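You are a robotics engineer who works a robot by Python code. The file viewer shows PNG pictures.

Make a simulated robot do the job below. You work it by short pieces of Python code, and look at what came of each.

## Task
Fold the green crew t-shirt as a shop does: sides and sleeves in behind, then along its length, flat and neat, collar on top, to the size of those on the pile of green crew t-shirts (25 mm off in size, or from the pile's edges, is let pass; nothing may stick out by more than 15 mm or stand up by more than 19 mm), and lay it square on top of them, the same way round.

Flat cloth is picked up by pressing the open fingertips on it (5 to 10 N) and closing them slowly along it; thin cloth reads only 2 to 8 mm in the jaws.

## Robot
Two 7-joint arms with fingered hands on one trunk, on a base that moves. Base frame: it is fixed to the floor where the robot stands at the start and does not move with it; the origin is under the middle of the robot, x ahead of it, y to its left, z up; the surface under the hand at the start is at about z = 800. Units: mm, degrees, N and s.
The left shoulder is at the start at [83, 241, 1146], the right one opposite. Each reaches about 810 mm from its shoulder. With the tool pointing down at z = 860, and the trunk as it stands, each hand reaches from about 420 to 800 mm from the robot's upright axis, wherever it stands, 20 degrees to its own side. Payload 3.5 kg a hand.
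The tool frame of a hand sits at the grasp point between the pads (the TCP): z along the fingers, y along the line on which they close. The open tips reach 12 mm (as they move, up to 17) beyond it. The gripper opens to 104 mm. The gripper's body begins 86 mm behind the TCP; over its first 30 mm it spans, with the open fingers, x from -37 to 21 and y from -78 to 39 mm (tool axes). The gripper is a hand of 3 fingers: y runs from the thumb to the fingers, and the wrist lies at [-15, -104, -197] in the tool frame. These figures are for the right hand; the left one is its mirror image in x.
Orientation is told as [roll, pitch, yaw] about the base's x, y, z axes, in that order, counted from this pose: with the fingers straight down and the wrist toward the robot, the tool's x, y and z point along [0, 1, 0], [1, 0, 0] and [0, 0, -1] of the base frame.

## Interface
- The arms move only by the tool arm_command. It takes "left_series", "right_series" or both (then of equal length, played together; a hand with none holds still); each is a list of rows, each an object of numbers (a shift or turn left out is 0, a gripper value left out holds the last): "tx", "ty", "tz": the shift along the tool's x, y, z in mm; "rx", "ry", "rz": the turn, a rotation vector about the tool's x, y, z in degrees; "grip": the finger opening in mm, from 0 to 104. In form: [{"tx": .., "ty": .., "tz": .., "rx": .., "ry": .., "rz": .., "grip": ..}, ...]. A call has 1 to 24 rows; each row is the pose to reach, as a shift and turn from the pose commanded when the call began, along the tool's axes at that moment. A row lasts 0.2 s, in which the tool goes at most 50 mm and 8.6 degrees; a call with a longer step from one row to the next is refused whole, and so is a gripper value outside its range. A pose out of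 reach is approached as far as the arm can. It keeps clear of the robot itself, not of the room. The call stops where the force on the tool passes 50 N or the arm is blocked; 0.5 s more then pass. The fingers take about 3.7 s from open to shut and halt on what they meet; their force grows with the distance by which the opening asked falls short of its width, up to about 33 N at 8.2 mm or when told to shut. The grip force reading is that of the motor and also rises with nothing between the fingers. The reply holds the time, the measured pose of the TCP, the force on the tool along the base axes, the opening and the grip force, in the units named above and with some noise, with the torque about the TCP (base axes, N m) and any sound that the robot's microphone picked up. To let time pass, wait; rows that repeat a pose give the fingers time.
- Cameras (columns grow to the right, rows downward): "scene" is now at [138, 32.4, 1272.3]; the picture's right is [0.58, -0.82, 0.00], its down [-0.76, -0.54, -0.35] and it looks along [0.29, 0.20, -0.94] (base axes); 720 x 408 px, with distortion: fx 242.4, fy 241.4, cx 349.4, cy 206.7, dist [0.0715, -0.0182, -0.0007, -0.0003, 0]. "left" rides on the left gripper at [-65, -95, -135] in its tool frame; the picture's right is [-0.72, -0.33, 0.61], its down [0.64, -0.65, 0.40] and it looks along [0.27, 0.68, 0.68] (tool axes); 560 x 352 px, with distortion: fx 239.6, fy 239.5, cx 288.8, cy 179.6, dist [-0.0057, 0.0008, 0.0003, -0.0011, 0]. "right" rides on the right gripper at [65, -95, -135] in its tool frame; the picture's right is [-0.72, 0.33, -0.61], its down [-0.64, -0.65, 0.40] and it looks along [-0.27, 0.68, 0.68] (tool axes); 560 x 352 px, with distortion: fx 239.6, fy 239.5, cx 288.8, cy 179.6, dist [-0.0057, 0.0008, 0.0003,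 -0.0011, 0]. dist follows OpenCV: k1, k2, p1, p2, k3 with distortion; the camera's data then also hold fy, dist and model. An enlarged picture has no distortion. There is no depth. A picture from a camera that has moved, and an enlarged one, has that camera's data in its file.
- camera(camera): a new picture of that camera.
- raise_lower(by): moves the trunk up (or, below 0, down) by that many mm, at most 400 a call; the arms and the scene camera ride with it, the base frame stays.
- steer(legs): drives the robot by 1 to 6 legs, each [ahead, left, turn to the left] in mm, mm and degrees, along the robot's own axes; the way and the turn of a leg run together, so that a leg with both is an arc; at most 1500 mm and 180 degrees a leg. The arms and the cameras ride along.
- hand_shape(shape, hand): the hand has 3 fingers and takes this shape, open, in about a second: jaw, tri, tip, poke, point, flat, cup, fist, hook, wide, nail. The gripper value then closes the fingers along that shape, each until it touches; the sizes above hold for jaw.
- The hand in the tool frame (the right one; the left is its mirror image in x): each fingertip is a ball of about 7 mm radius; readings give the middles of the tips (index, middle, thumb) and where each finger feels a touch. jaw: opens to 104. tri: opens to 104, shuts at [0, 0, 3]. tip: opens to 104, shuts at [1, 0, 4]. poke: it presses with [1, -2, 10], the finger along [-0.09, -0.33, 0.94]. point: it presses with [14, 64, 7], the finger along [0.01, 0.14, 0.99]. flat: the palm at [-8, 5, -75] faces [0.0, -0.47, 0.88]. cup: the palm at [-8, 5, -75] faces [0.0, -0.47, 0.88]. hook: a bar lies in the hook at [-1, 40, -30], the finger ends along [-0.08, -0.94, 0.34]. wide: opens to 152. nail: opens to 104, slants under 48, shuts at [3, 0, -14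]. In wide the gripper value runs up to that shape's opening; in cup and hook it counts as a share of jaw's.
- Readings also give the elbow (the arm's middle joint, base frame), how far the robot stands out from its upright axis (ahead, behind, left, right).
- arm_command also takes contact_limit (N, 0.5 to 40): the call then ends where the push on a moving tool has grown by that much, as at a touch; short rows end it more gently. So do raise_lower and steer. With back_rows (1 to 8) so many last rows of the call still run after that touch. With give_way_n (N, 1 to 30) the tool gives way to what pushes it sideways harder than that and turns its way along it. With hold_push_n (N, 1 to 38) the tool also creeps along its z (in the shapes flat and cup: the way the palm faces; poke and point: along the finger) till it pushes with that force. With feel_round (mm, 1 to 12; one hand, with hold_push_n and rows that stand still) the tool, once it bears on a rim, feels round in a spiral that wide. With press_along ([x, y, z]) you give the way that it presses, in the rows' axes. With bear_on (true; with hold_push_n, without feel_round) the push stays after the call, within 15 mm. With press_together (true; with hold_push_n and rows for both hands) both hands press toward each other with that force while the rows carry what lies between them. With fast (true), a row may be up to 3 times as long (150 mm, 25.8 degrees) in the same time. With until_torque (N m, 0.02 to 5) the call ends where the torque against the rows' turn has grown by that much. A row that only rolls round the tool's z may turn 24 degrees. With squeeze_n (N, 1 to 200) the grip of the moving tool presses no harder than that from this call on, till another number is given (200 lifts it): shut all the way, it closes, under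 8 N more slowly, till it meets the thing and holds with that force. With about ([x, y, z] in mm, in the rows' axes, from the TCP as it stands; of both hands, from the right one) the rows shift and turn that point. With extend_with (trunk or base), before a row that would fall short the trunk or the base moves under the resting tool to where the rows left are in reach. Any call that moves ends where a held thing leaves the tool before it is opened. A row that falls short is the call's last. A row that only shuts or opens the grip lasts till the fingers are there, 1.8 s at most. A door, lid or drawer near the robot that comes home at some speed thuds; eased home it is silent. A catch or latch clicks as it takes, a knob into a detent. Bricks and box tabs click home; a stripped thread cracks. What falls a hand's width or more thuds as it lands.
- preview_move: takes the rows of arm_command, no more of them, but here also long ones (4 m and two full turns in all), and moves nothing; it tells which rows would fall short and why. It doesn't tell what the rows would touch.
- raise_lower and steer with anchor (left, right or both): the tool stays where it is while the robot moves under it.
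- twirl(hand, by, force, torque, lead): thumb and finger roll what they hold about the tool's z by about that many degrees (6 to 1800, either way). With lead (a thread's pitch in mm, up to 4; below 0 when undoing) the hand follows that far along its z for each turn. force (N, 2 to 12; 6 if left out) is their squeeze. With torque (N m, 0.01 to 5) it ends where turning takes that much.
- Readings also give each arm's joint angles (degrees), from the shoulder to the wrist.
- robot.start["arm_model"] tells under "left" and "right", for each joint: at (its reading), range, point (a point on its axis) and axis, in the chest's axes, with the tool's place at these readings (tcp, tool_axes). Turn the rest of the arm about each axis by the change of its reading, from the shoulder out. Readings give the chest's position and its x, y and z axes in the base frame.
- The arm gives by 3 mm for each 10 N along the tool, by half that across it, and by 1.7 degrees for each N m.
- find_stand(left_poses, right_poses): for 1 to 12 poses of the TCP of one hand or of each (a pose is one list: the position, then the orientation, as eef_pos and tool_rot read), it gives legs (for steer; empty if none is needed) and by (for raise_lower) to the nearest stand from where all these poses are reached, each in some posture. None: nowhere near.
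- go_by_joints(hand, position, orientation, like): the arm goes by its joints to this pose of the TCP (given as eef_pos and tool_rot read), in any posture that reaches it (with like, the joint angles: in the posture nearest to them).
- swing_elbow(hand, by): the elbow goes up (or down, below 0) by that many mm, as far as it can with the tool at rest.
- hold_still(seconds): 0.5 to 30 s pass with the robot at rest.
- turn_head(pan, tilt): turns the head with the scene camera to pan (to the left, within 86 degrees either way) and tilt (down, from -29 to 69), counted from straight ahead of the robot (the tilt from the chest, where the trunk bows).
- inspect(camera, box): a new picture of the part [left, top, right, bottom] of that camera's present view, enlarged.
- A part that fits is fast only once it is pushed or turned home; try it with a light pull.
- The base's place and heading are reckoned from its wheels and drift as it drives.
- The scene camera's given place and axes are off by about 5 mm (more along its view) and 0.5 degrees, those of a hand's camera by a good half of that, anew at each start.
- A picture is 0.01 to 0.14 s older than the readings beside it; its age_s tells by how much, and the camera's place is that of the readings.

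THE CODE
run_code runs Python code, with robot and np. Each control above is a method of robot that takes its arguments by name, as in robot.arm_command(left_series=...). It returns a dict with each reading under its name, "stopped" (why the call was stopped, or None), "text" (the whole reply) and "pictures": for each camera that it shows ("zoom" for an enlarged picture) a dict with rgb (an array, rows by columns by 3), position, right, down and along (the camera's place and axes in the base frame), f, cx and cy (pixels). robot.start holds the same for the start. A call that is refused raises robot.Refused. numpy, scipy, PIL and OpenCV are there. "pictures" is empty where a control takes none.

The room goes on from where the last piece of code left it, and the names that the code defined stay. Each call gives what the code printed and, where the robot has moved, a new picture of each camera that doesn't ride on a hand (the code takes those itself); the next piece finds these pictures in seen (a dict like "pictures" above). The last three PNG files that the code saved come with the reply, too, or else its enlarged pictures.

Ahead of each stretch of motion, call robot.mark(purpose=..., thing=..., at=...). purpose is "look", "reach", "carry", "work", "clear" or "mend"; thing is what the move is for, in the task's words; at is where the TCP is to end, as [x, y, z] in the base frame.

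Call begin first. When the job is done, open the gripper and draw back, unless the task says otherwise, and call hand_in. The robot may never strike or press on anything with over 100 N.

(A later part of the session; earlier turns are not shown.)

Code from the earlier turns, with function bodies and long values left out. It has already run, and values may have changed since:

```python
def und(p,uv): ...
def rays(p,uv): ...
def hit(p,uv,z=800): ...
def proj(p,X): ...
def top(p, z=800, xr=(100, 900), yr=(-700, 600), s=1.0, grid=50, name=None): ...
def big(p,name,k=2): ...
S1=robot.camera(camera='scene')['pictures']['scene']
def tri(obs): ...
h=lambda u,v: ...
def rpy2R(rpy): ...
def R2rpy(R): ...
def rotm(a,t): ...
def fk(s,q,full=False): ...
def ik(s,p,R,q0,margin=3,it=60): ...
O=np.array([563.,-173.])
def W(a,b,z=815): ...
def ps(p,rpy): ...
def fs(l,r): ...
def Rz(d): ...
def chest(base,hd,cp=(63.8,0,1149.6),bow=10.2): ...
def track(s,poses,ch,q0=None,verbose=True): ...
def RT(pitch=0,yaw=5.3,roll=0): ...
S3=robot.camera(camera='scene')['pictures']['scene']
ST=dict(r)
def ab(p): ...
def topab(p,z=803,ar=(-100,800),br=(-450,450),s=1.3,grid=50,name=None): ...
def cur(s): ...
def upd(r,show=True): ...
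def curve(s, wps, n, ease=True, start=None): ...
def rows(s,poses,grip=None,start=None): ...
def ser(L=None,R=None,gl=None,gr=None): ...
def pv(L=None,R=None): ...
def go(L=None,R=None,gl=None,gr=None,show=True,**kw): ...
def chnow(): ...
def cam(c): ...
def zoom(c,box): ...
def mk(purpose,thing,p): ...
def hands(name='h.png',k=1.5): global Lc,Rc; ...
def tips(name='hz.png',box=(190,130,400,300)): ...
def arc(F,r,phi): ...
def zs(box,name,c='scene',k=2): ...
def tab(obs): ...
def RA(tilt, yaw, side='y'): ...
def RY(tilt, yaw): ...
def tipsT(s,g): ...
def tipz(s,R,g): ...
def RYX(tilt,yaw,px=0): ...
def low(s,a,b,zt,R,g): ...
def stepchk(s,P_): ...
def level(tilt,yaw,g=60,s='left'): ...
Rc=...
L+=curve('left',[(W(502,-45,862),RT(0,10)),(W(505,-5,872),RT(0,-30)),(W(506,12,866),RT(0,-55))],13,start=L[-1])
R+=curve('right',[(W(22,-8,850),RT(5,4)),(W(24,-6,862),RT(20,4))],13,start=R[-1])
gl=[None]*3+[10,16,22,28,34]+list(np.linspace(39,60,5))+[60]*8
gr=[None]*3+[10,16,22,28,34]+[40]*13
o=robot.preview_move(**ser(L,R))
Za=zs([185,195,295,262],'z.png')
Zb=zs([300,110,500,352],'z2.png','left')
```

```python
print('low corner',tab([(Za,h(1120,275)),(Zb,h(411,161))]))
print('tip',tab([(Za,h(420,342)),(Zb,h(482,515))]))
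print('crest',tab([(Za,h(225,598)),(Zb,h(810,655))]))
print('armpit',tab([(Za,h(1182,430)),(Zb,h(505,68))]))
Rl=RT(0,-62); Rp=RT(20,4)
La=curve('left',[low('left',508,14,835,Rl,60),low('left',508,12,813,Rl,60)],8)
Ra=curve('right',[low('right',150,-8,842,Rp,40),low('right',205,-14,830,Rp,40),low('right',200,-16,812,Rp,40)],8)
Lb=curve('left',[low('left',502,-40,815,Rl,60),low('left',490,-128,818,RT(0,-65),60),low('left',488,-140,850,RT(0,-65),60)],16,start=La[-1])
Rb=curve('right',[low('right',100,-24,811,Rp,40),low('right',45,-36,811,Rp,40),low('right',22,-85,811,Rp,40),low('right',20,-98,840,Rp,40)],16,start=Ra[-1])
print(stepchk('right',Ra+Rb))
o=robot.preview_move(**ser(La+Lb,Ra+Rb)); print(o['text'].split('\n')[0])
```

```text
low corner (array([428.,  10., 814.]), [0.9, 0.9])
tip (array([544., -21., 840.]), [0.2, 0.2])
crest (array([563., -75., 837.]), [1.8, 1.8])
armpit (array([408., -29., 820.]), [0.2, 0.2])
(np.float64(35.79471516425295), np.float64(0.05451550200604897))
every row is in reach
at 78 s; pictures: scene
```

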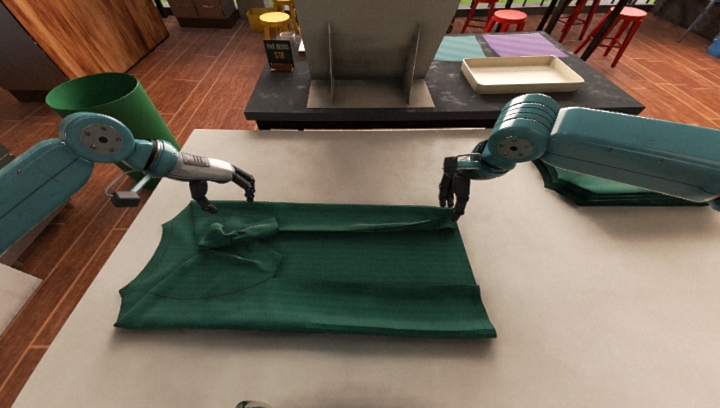

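```python
Rl=RT(0,-74)
La=curve('left',[low('left',506,23,835,Rl,60),low('left',506,21,813,Rl,60)],8)
Lb=curve('left',[low('left',502,-40,815,RT(0,-68),60),low('left',491,-128,818,RT(0,-64),60),low('left',489,-140,850,RT(0,-64),60)],16,start=La[-1])
mk('work','stroke the far cuff and side edge of the green crew t-shirt flat',Lb[-1][0])
go(La+Lb,Ra+Rb)
hands()
Zs=zs([60,100,560,380],'z.png'); topab(Zs,name='t.png',br=(-300,300))
```

```text
t 83.3 stopped None
  left ab [ 488.4 -140.   861.1] rot [0.2, 0.2, -64.1] F [0.4, 0.1, 0.6] w 58.0 gf 0.1 q [ 30.  78. -34. 133.  87. -53. -26.]
  right ab [ 18.7 -98.9 859.2] rot [-0.1, 20.1, 3.9] F [-0.4, -0.8, 0.6] w 38.6 gf 0.0 q [ 89.  62. -92. 131.  62. -79.  73.]
  # left joints allow a turn about the tool's z of: [200.0, -30.0]
  # right joints allow a turn about the tool's z of: [110.0, -220.0]
at 83 s; pictures: scene, h.png, z.png, t.png
```

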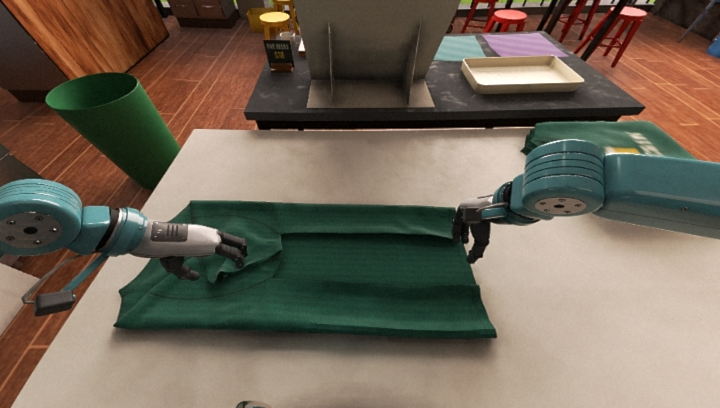

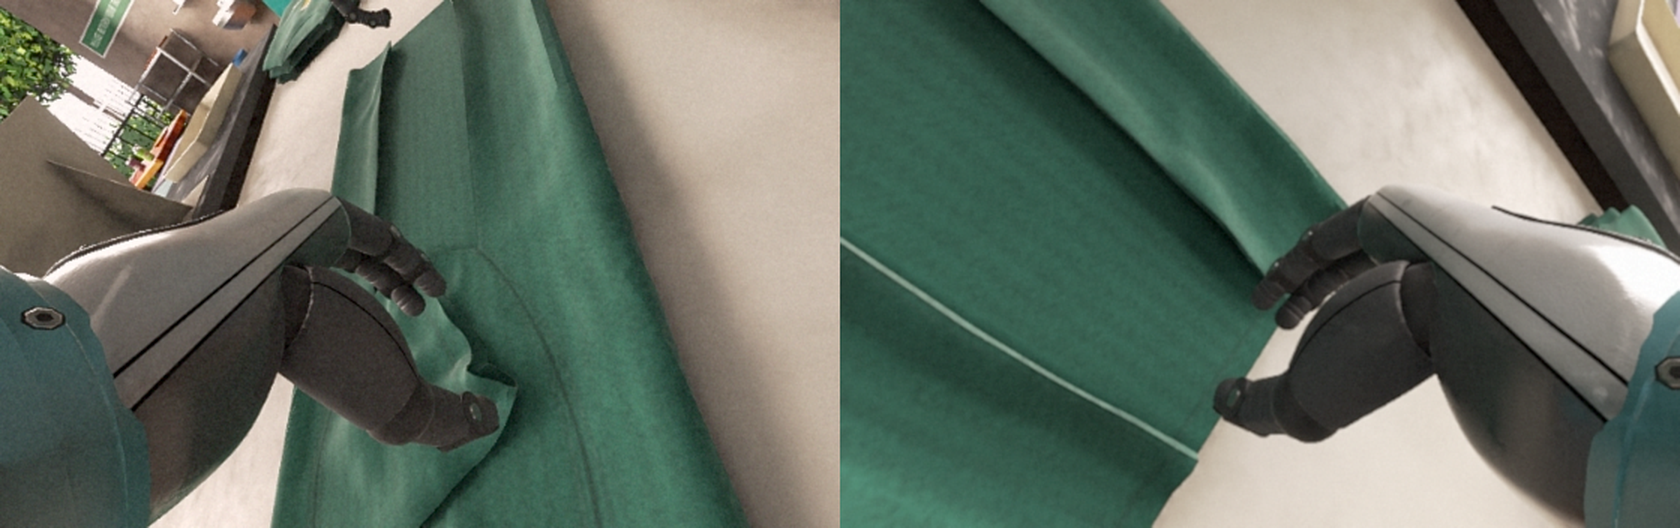

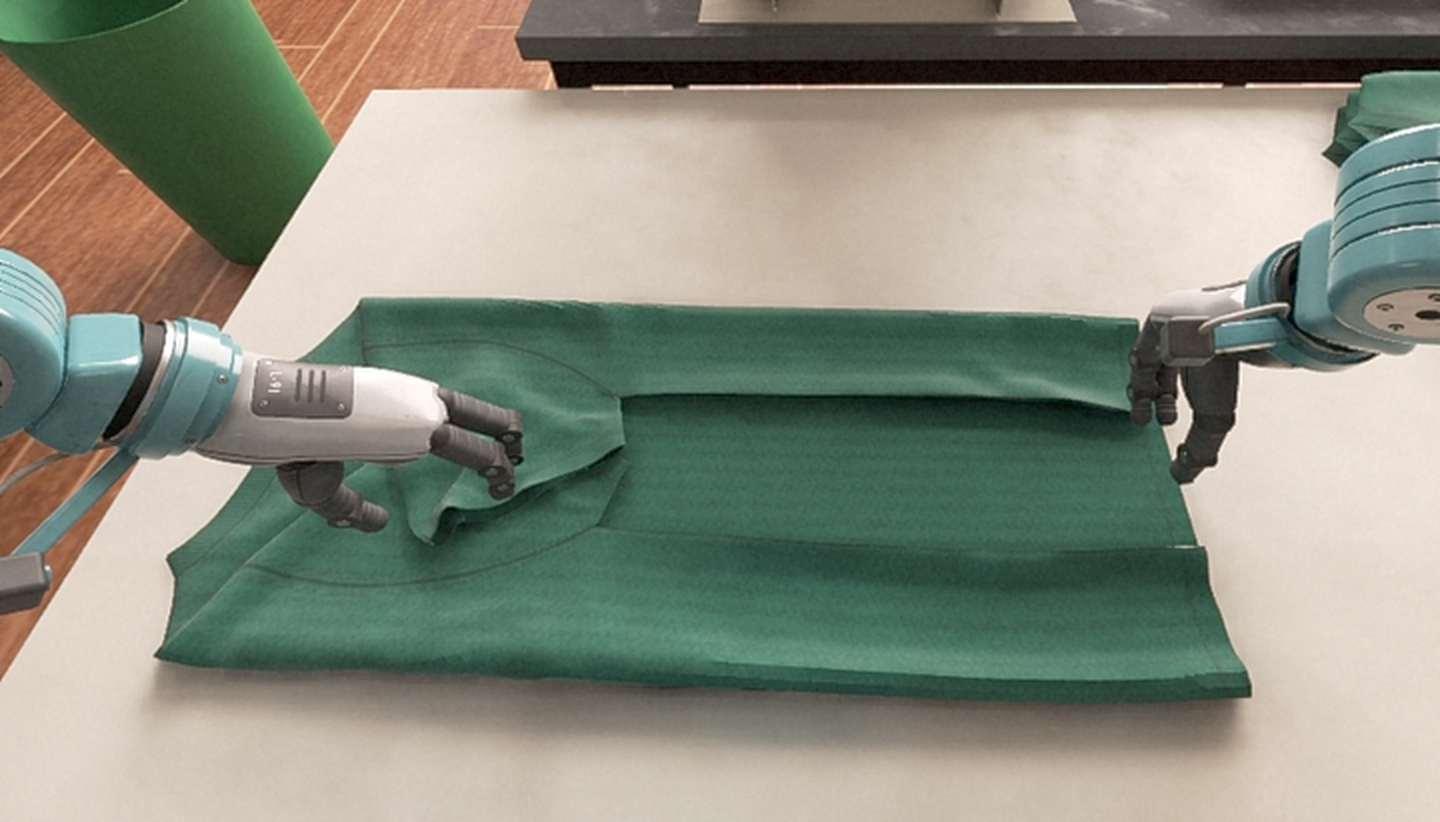

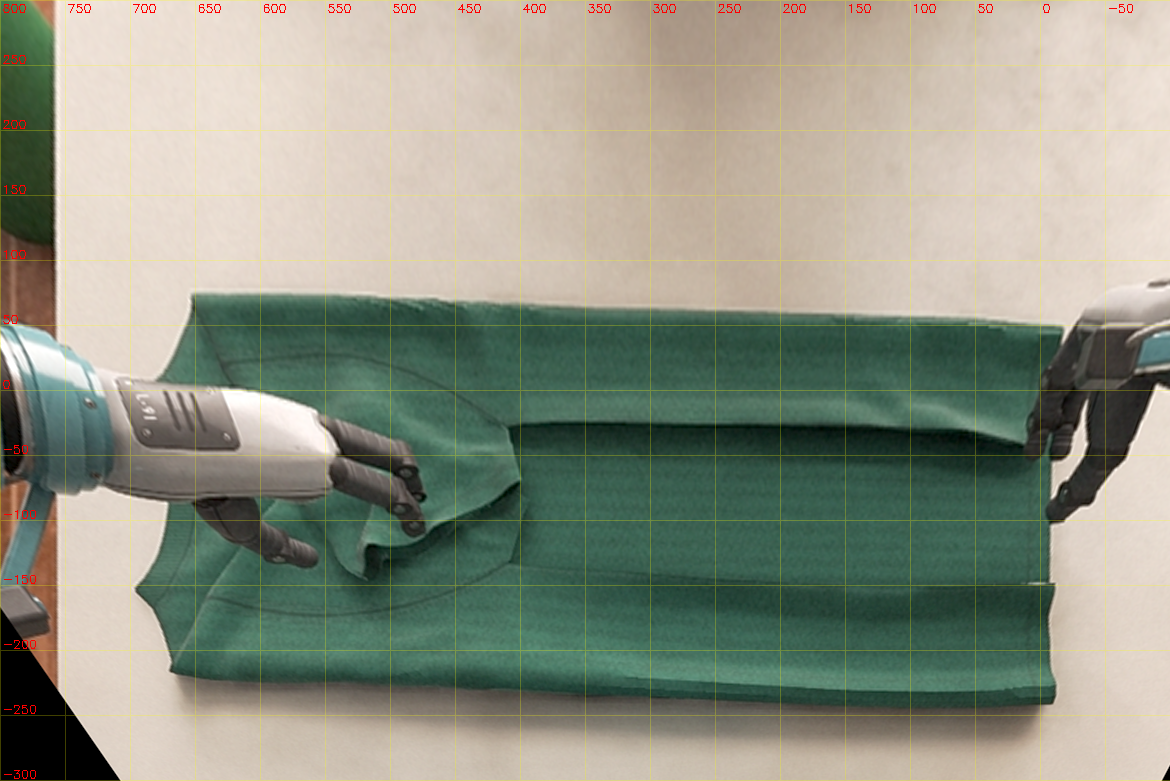

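```python
Za=zs([185,215,300,300],'z.png')
Zb=zs([250,150,400,330],'z2.png','left')
print('legs',ab(hit(S3,[h(503,665),h(1072,665)],0)).round())
print('leg tops',ab(hit(S3,[h(325,548),h(1430,545)],780)).round())
print('table right edge',ab(hit(S3,[h(1280,258),h(1435,392)],800)).round(), ab(hit(S1,[h(1100,238),h(1195,298)],800)).round())
Zp=zs([510,110,720,225],'z3.png')
```

```text
legs [[ 713. -348.    0.]
 [-620. -342.    0.]]
leg tops [[ 649. -383.  780.]
 [-515. -378.  780.]]
table right edge [[-672.   95.  800.]
 [-667. -185.  800.]] [[-672.  -38.  800.]
 [-670. -191.  800.]]
at 83 s; pictures: z.png, z2.png, z3.png
```

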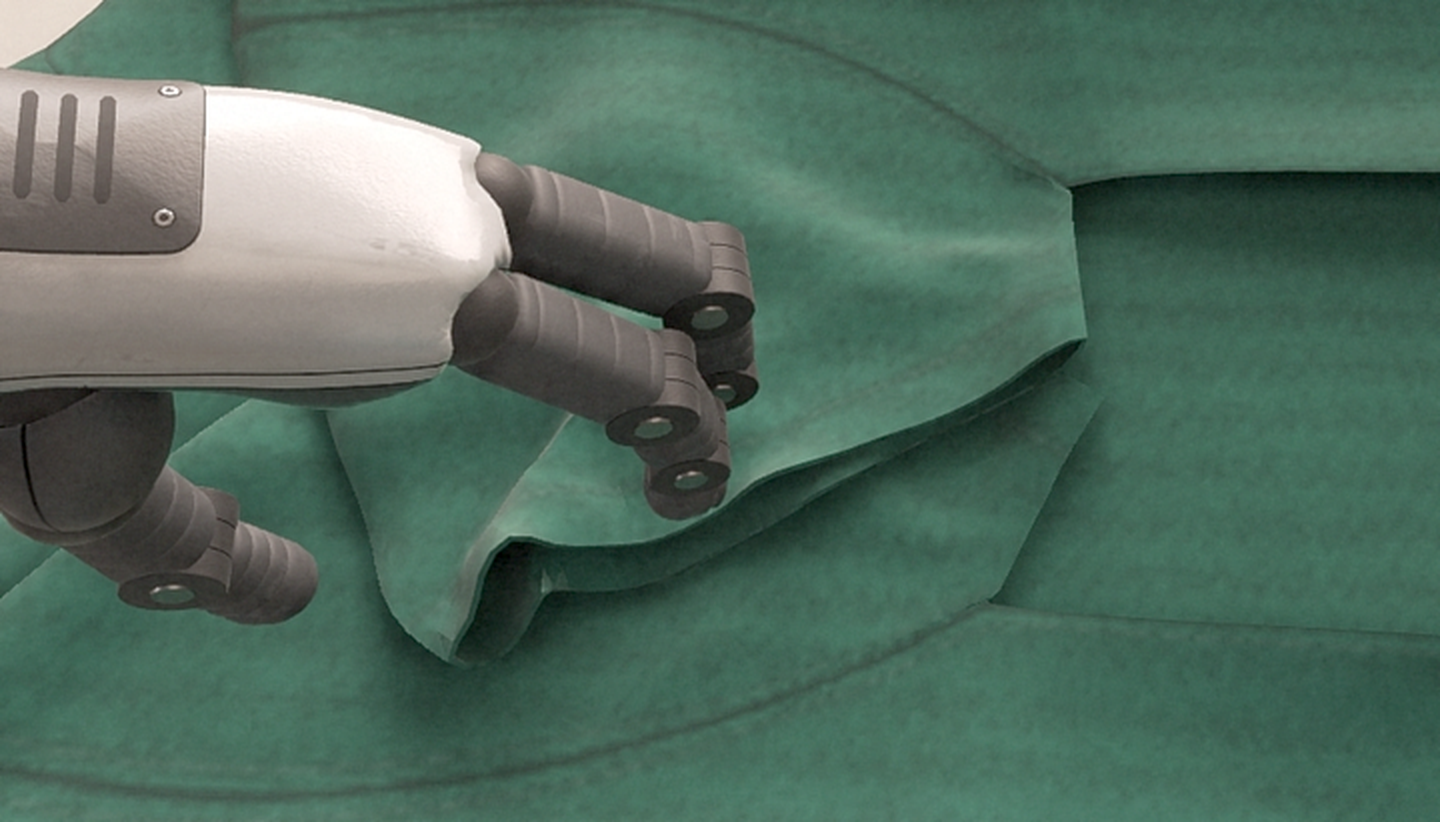

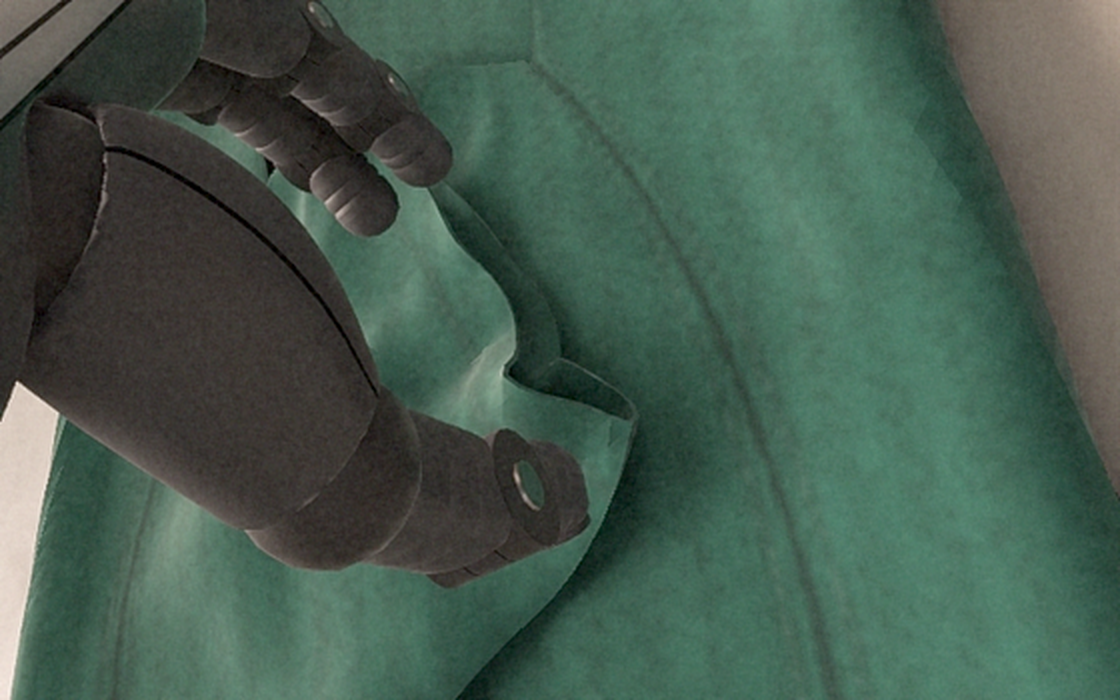

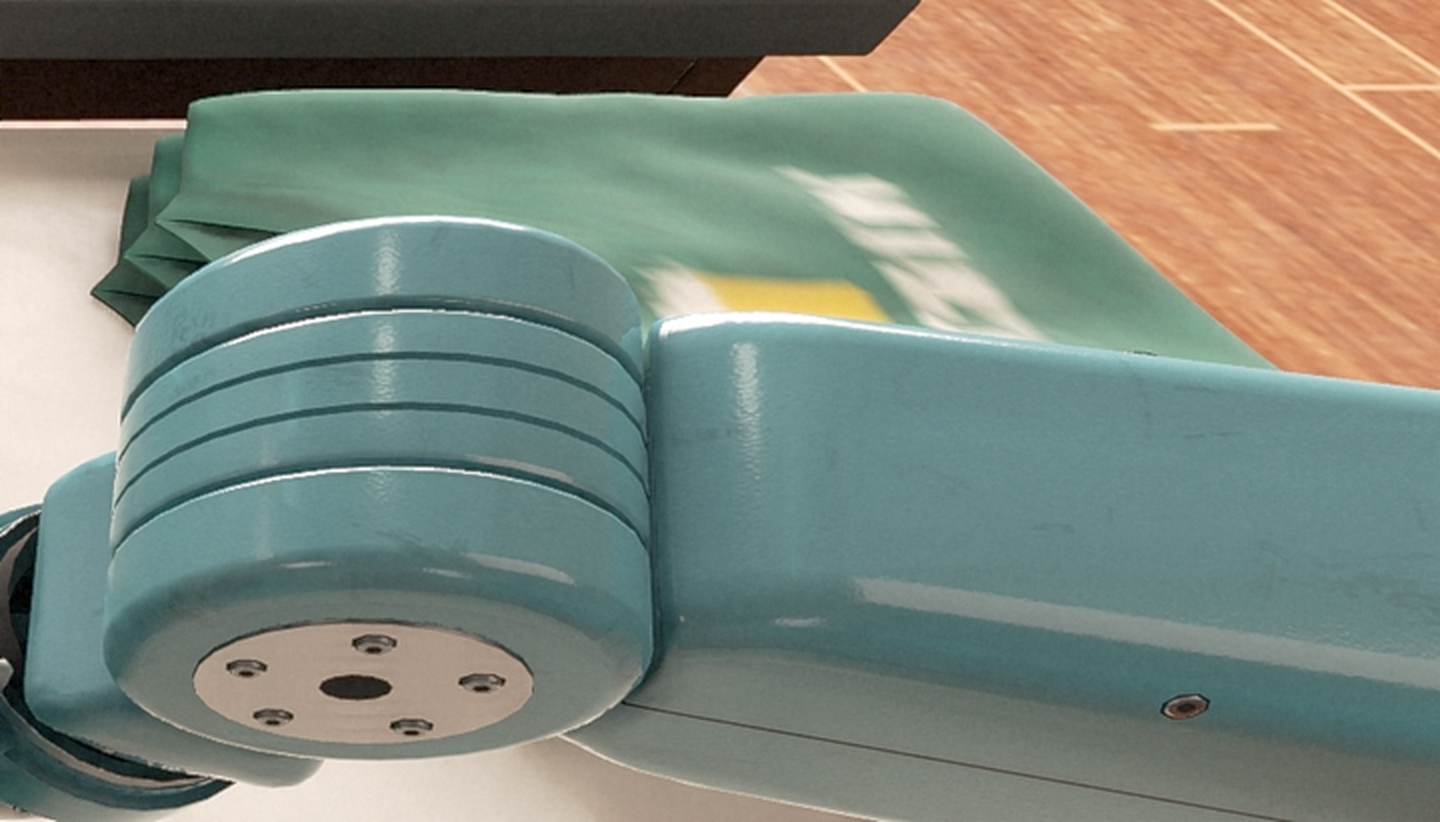

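```python
pk,e=tab([(Za,h(515,540)),(Zb,h(508,372))]); print(pk,e)
print('tip',tab([(Za,h(455,660)),(Zb,h(632,412))]))
Rl=RT(0,-60); yd=ab(O+Rl[:2,1]); print(yd)
c=pk[:2]+np.array([0,8])+37.5*yd
print(c)
mk('work','press the far cuff of the green crew t-shirt flat',W(c[0],c[1],818))
go(curve('left',[(W(c[0],c[1],852),Rl),(W(c[0],c[1],826),Rl)],6),None,show=False)
r=robot.arm_command(left_series=[{}]*5,hold_push_n=6); upd(r)
L=curve('left',[(W(c[0]+5,c[1],850),Rl),(W(560,-90,872),RT(0,-30)),(W(615,-78,860),RT(0,3))],14)
mk('reach','upper back of the green crew t-shirt',W(615,-78,813))
print(stepchk('left',L))
go(L,None,[60,60,60]+list(np.linspace(64,100,11)))
Zs=zs([60,100,560,380],'z.png'); topab(Zs,name='t.png',br=(-300,300)); hands()
```

```text
[ 497. -134.  836.] [1.1, 1.1]
tip (array([ 507., -155.,  825.]), [0.9, 0.9])
[-0.90850818  0.41786707]
[ 462.93094334 -110.32998473]
t 86.4 stopped None
  left ab [ 463.4 -110.4  820.2] rot [-0.2, -0.2, -59.9] F [0.0, 0.1, 1.9] w 58.0 gf 0.1 q [ 31.  66. -39. 126.  75. -56. -20.]
  right ab [ 18.8 -98.7 859. ] rot [-0.1, 20.1, 3.9] F [-0.5, -0.9, 0.7] w 38.6 gf 0.0 q [ 89.  62. -92. 131.  62. -79.  73.]
  # left joints allow a turn about the tool's z of: [190.0, -90.0]
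(np.float64(20.5835460891695), np.float64(7.086888750961716))
t 89.7 stopped None
  left ab [615.3 -78.  860.5] rot [0.1, 0.2, 3.2] F [0.5, -0.5, 1.1] w 97.3 gf 0.1 q [ 24.  94. -36. 132.  44. -47.  58.]
  right ab [ 18.8 -98.7 859. ] rot [-0.2, 20.1, 3.9] F [-0.5, -0.8, 1.0] w 38.6 gf 0.1 q [ 89.  62. -92. 131.  62. -79.  73.]
  # left joints allow a turn about the tool's z of: [20.0, -120.0]
at 90 s; pictures: scene, z.png, t.png, h.png
```

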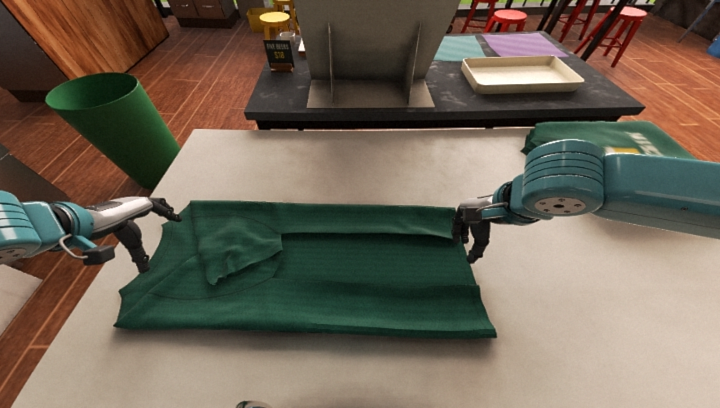

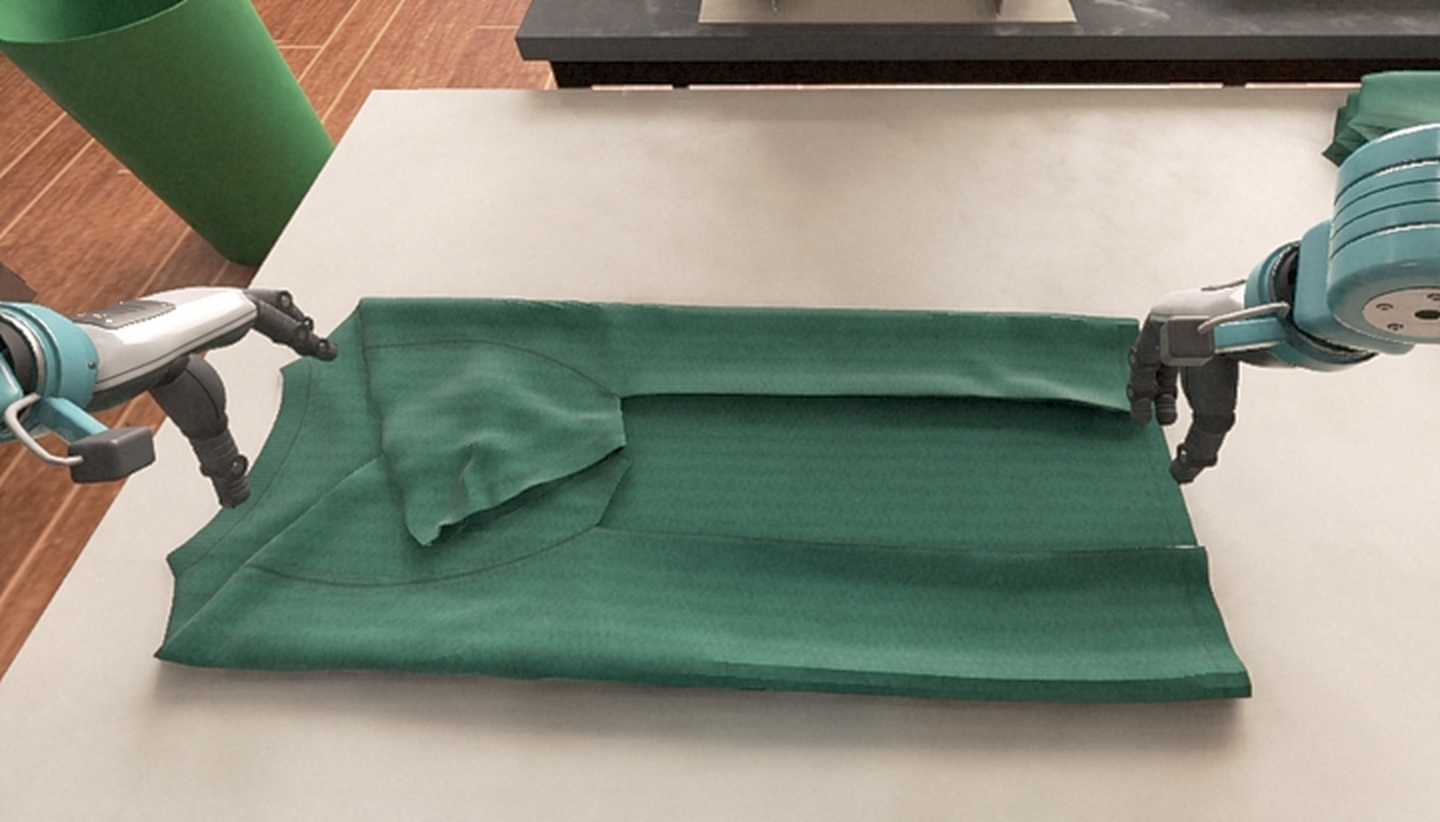

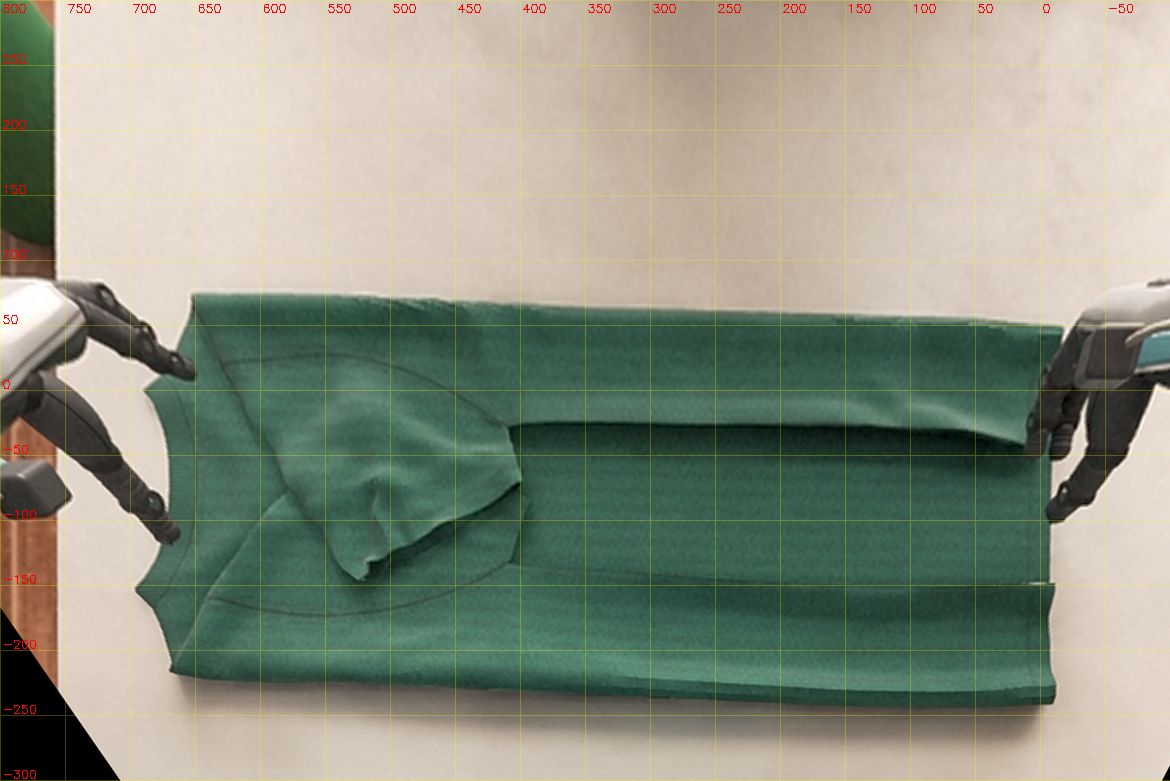

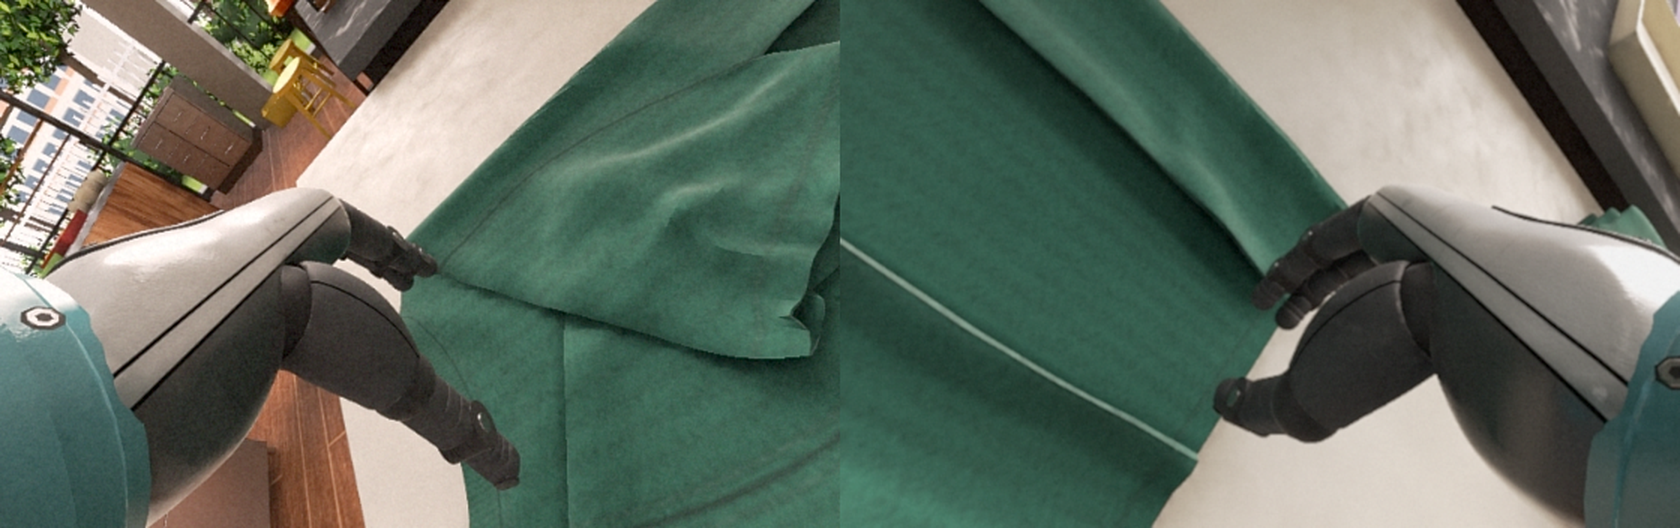

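```python
Rl=RT(0,3)
L=curve('left',[(W(613,-78,840),Rl),(W(613,-78,820),Rl)],6)
S=curve('left',[(W(752,-90,813),RT(0,5))],14,start=(W(613,-78,813),Rl))
o=robot.preview_move(**ser(L+S,None)); print(o['text'].split('\n')[0])
if 'every row' in o['text']:
    go(L,None,72,show=False)
    r=robot.arm_command(left_series=[{}]*6,hold_push_n=5); upd(r)
    p0=cur('left')[0]
    S=curve('left',[(W(752,-90,p0[2]),RT(0,5))],14)
    mk('work','slide the green crew t-shirt to the table end',S[-1][0])
    go(S,None,hold_push_n=5)
    Zs=zs([20,100,560,380],'z.png'); topab(Zs,name='t.png',ar=(-50,900),br=(-300,300)); hands()
```

```text
every row is in reach
t 92.7 stopped None
  left ab [612.6 -77.6 814.2] rot [0.2, 0.0, 3.1] F [-0.8, -0.3, 3.4] w 72.0 gf 0.0 q [ 20.  87. -39. 128.  35. -46.  60.]
  right ab [ 18.7 -98.8 859.1] rot [-0.1, 20.1, 3.9] F [-0.2, -0.8, 0.8] w 38.6 gf 0.0 q [ 89.  62. -92. 131.  62. -79.  73.]
  # left joints allow a turn about the tool's z of: [20.0, -70.0]
t 96.1 stopped None
  left ab [751.3 -90.5 814.2] rot [0.0, -0.2, 4.8] F [0.4, -1.6, 4.8] w 51.5 gf 1.6 q [ 10. 106. -43. 110.  48. -11.  54.]
  right ab [ 18.5 -98.8 859. ] rot [-0.1, 20.1, 3.9] F [-0.4, -0.8, 0.8] w 38.6 gf 0.1 q [ 89.  62. -92. 131.  62. -79.  73.]
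  # left joints allow a turn about the tool's z of: [360.0, -150.0]
at 99 s; pictures: scene, z.png, t.png, h.png
```

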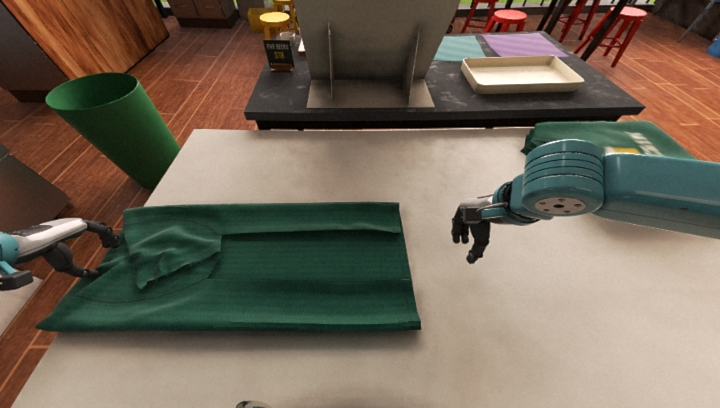

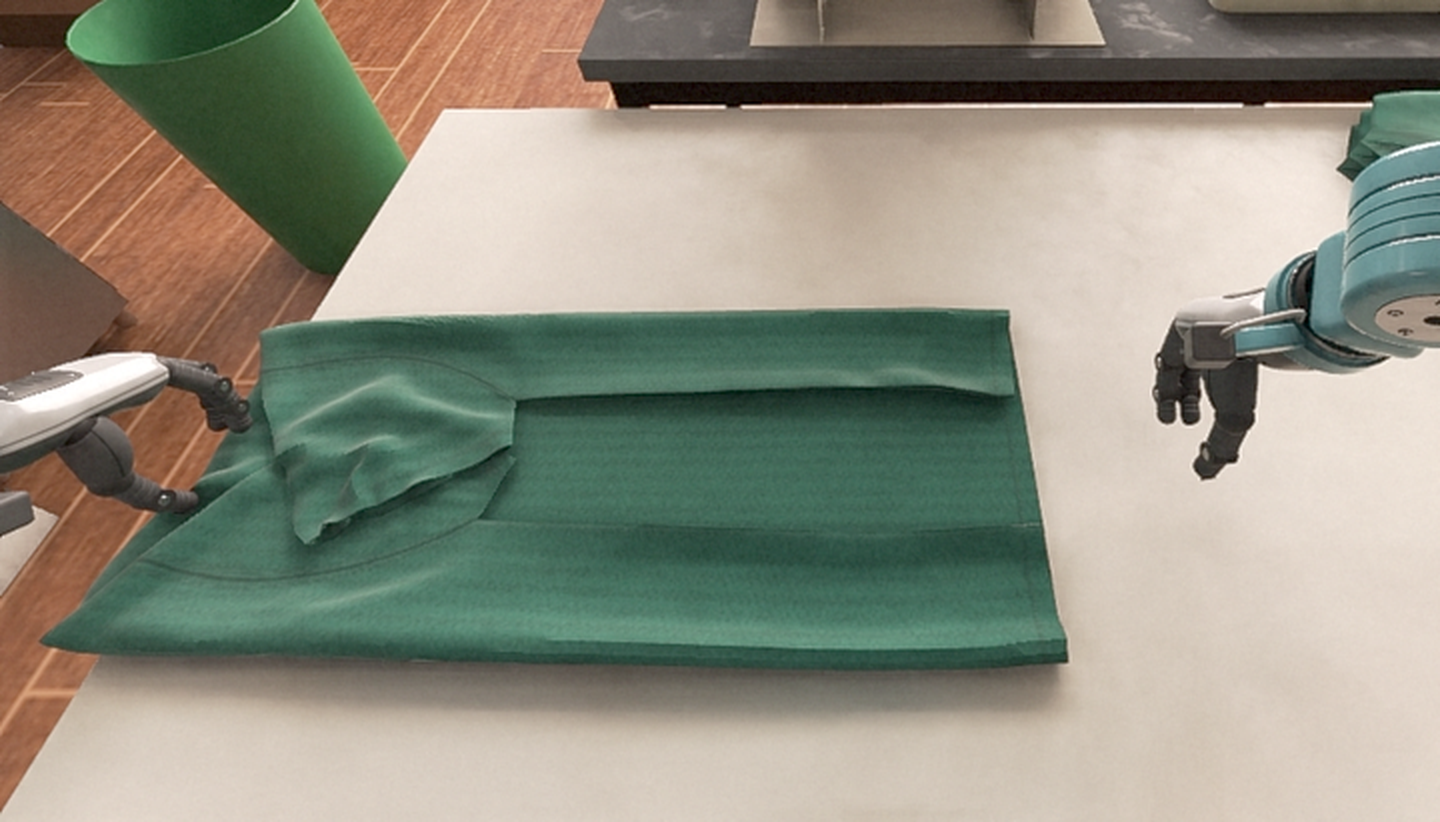

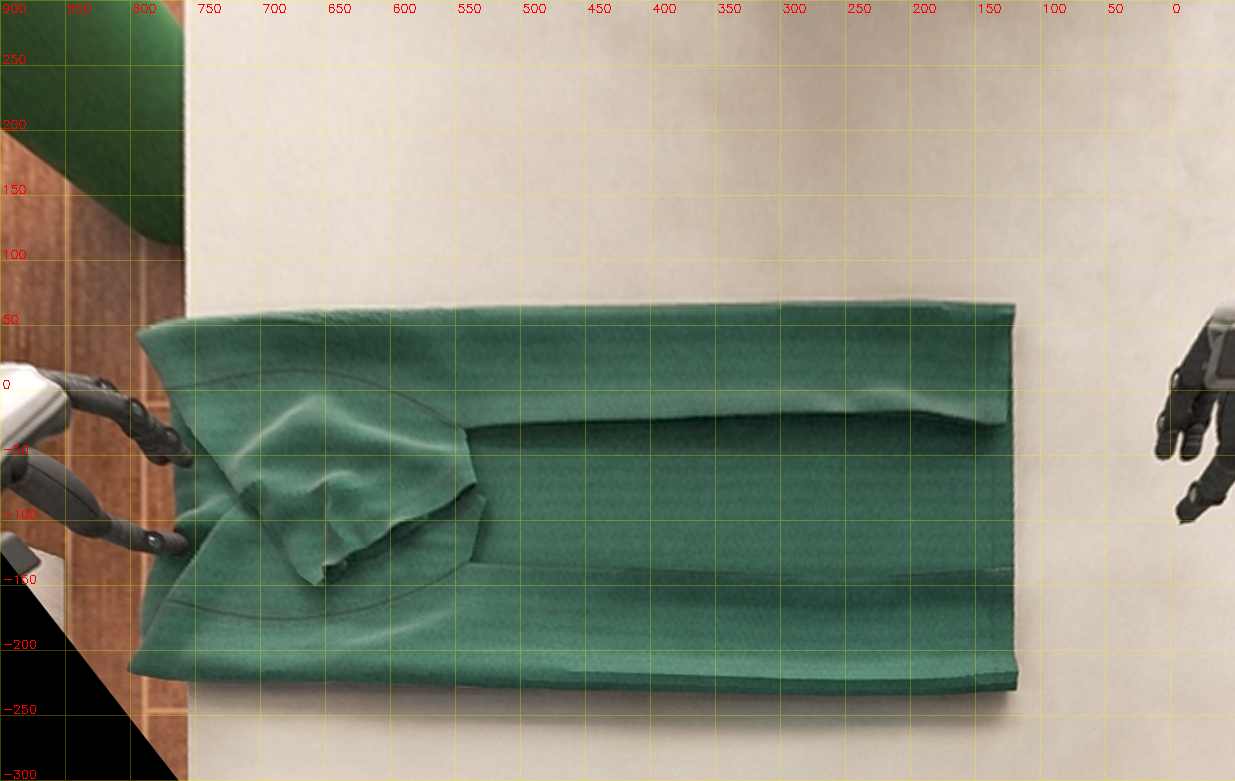

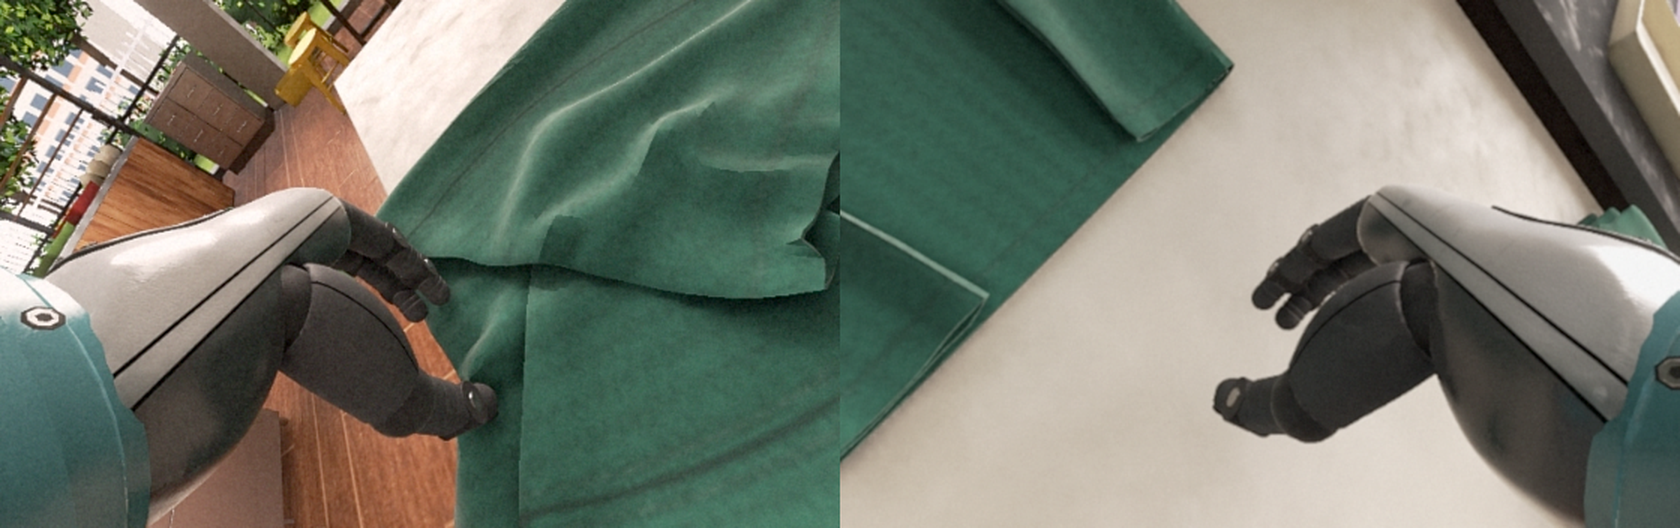

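```python
r=robot.hold_still(seconds=0.5) if False else None
print(ST['left_fingertips'])
zs([250,130,400,330],'z0.png','left')
mk('work','smooth the upper back of the green crew t-shirt',cur('left')[0])
gs=[76,79,82,82]
r=robot.arm_command(left_series=[{'grip':x} for x in gs],hold_push_n=3); upd(r)
print(ST['left_fingertips'])
zs([250,130,400,330],'z1.png','left')
Zs=zoom('scene',[20,100,560,380]); topab(Zs,name='t.png',ar=(-50,900),br=(-300,300))
```

```text
[[-6.0, 31.1, 3.5], [11.2, 32.5, 3.6], [-1.6, -33.0, 2.6]]
t 101.1 stopped None
  left ab [752.  -90.4 813. ] rot [0.1, -0.3, 4.8] F [0.1, 0.0, 3.4] w 81.7 gf 10.1 q [ 11. 105. -44. 110.  47. -11.  54.]
  right ab [ 18.6 -98.7 859.1] rot [-0.1, 20.1, 3.9] F [-0.3, -0.6, 0.8] w 38.6 gf 0.0 q [ 89.  62. -92. 131.  62. -79.  73.]
  # left joints allow a turn about the tool's z of: [360.0, -150.0]
[[-6.0, 48.9, 3.0], [10.1, 46.7, 3.8], [0.1, -48.9, 2.9]]
at 102 s; pictures: scene, z0.png, z1.png, t.png
```

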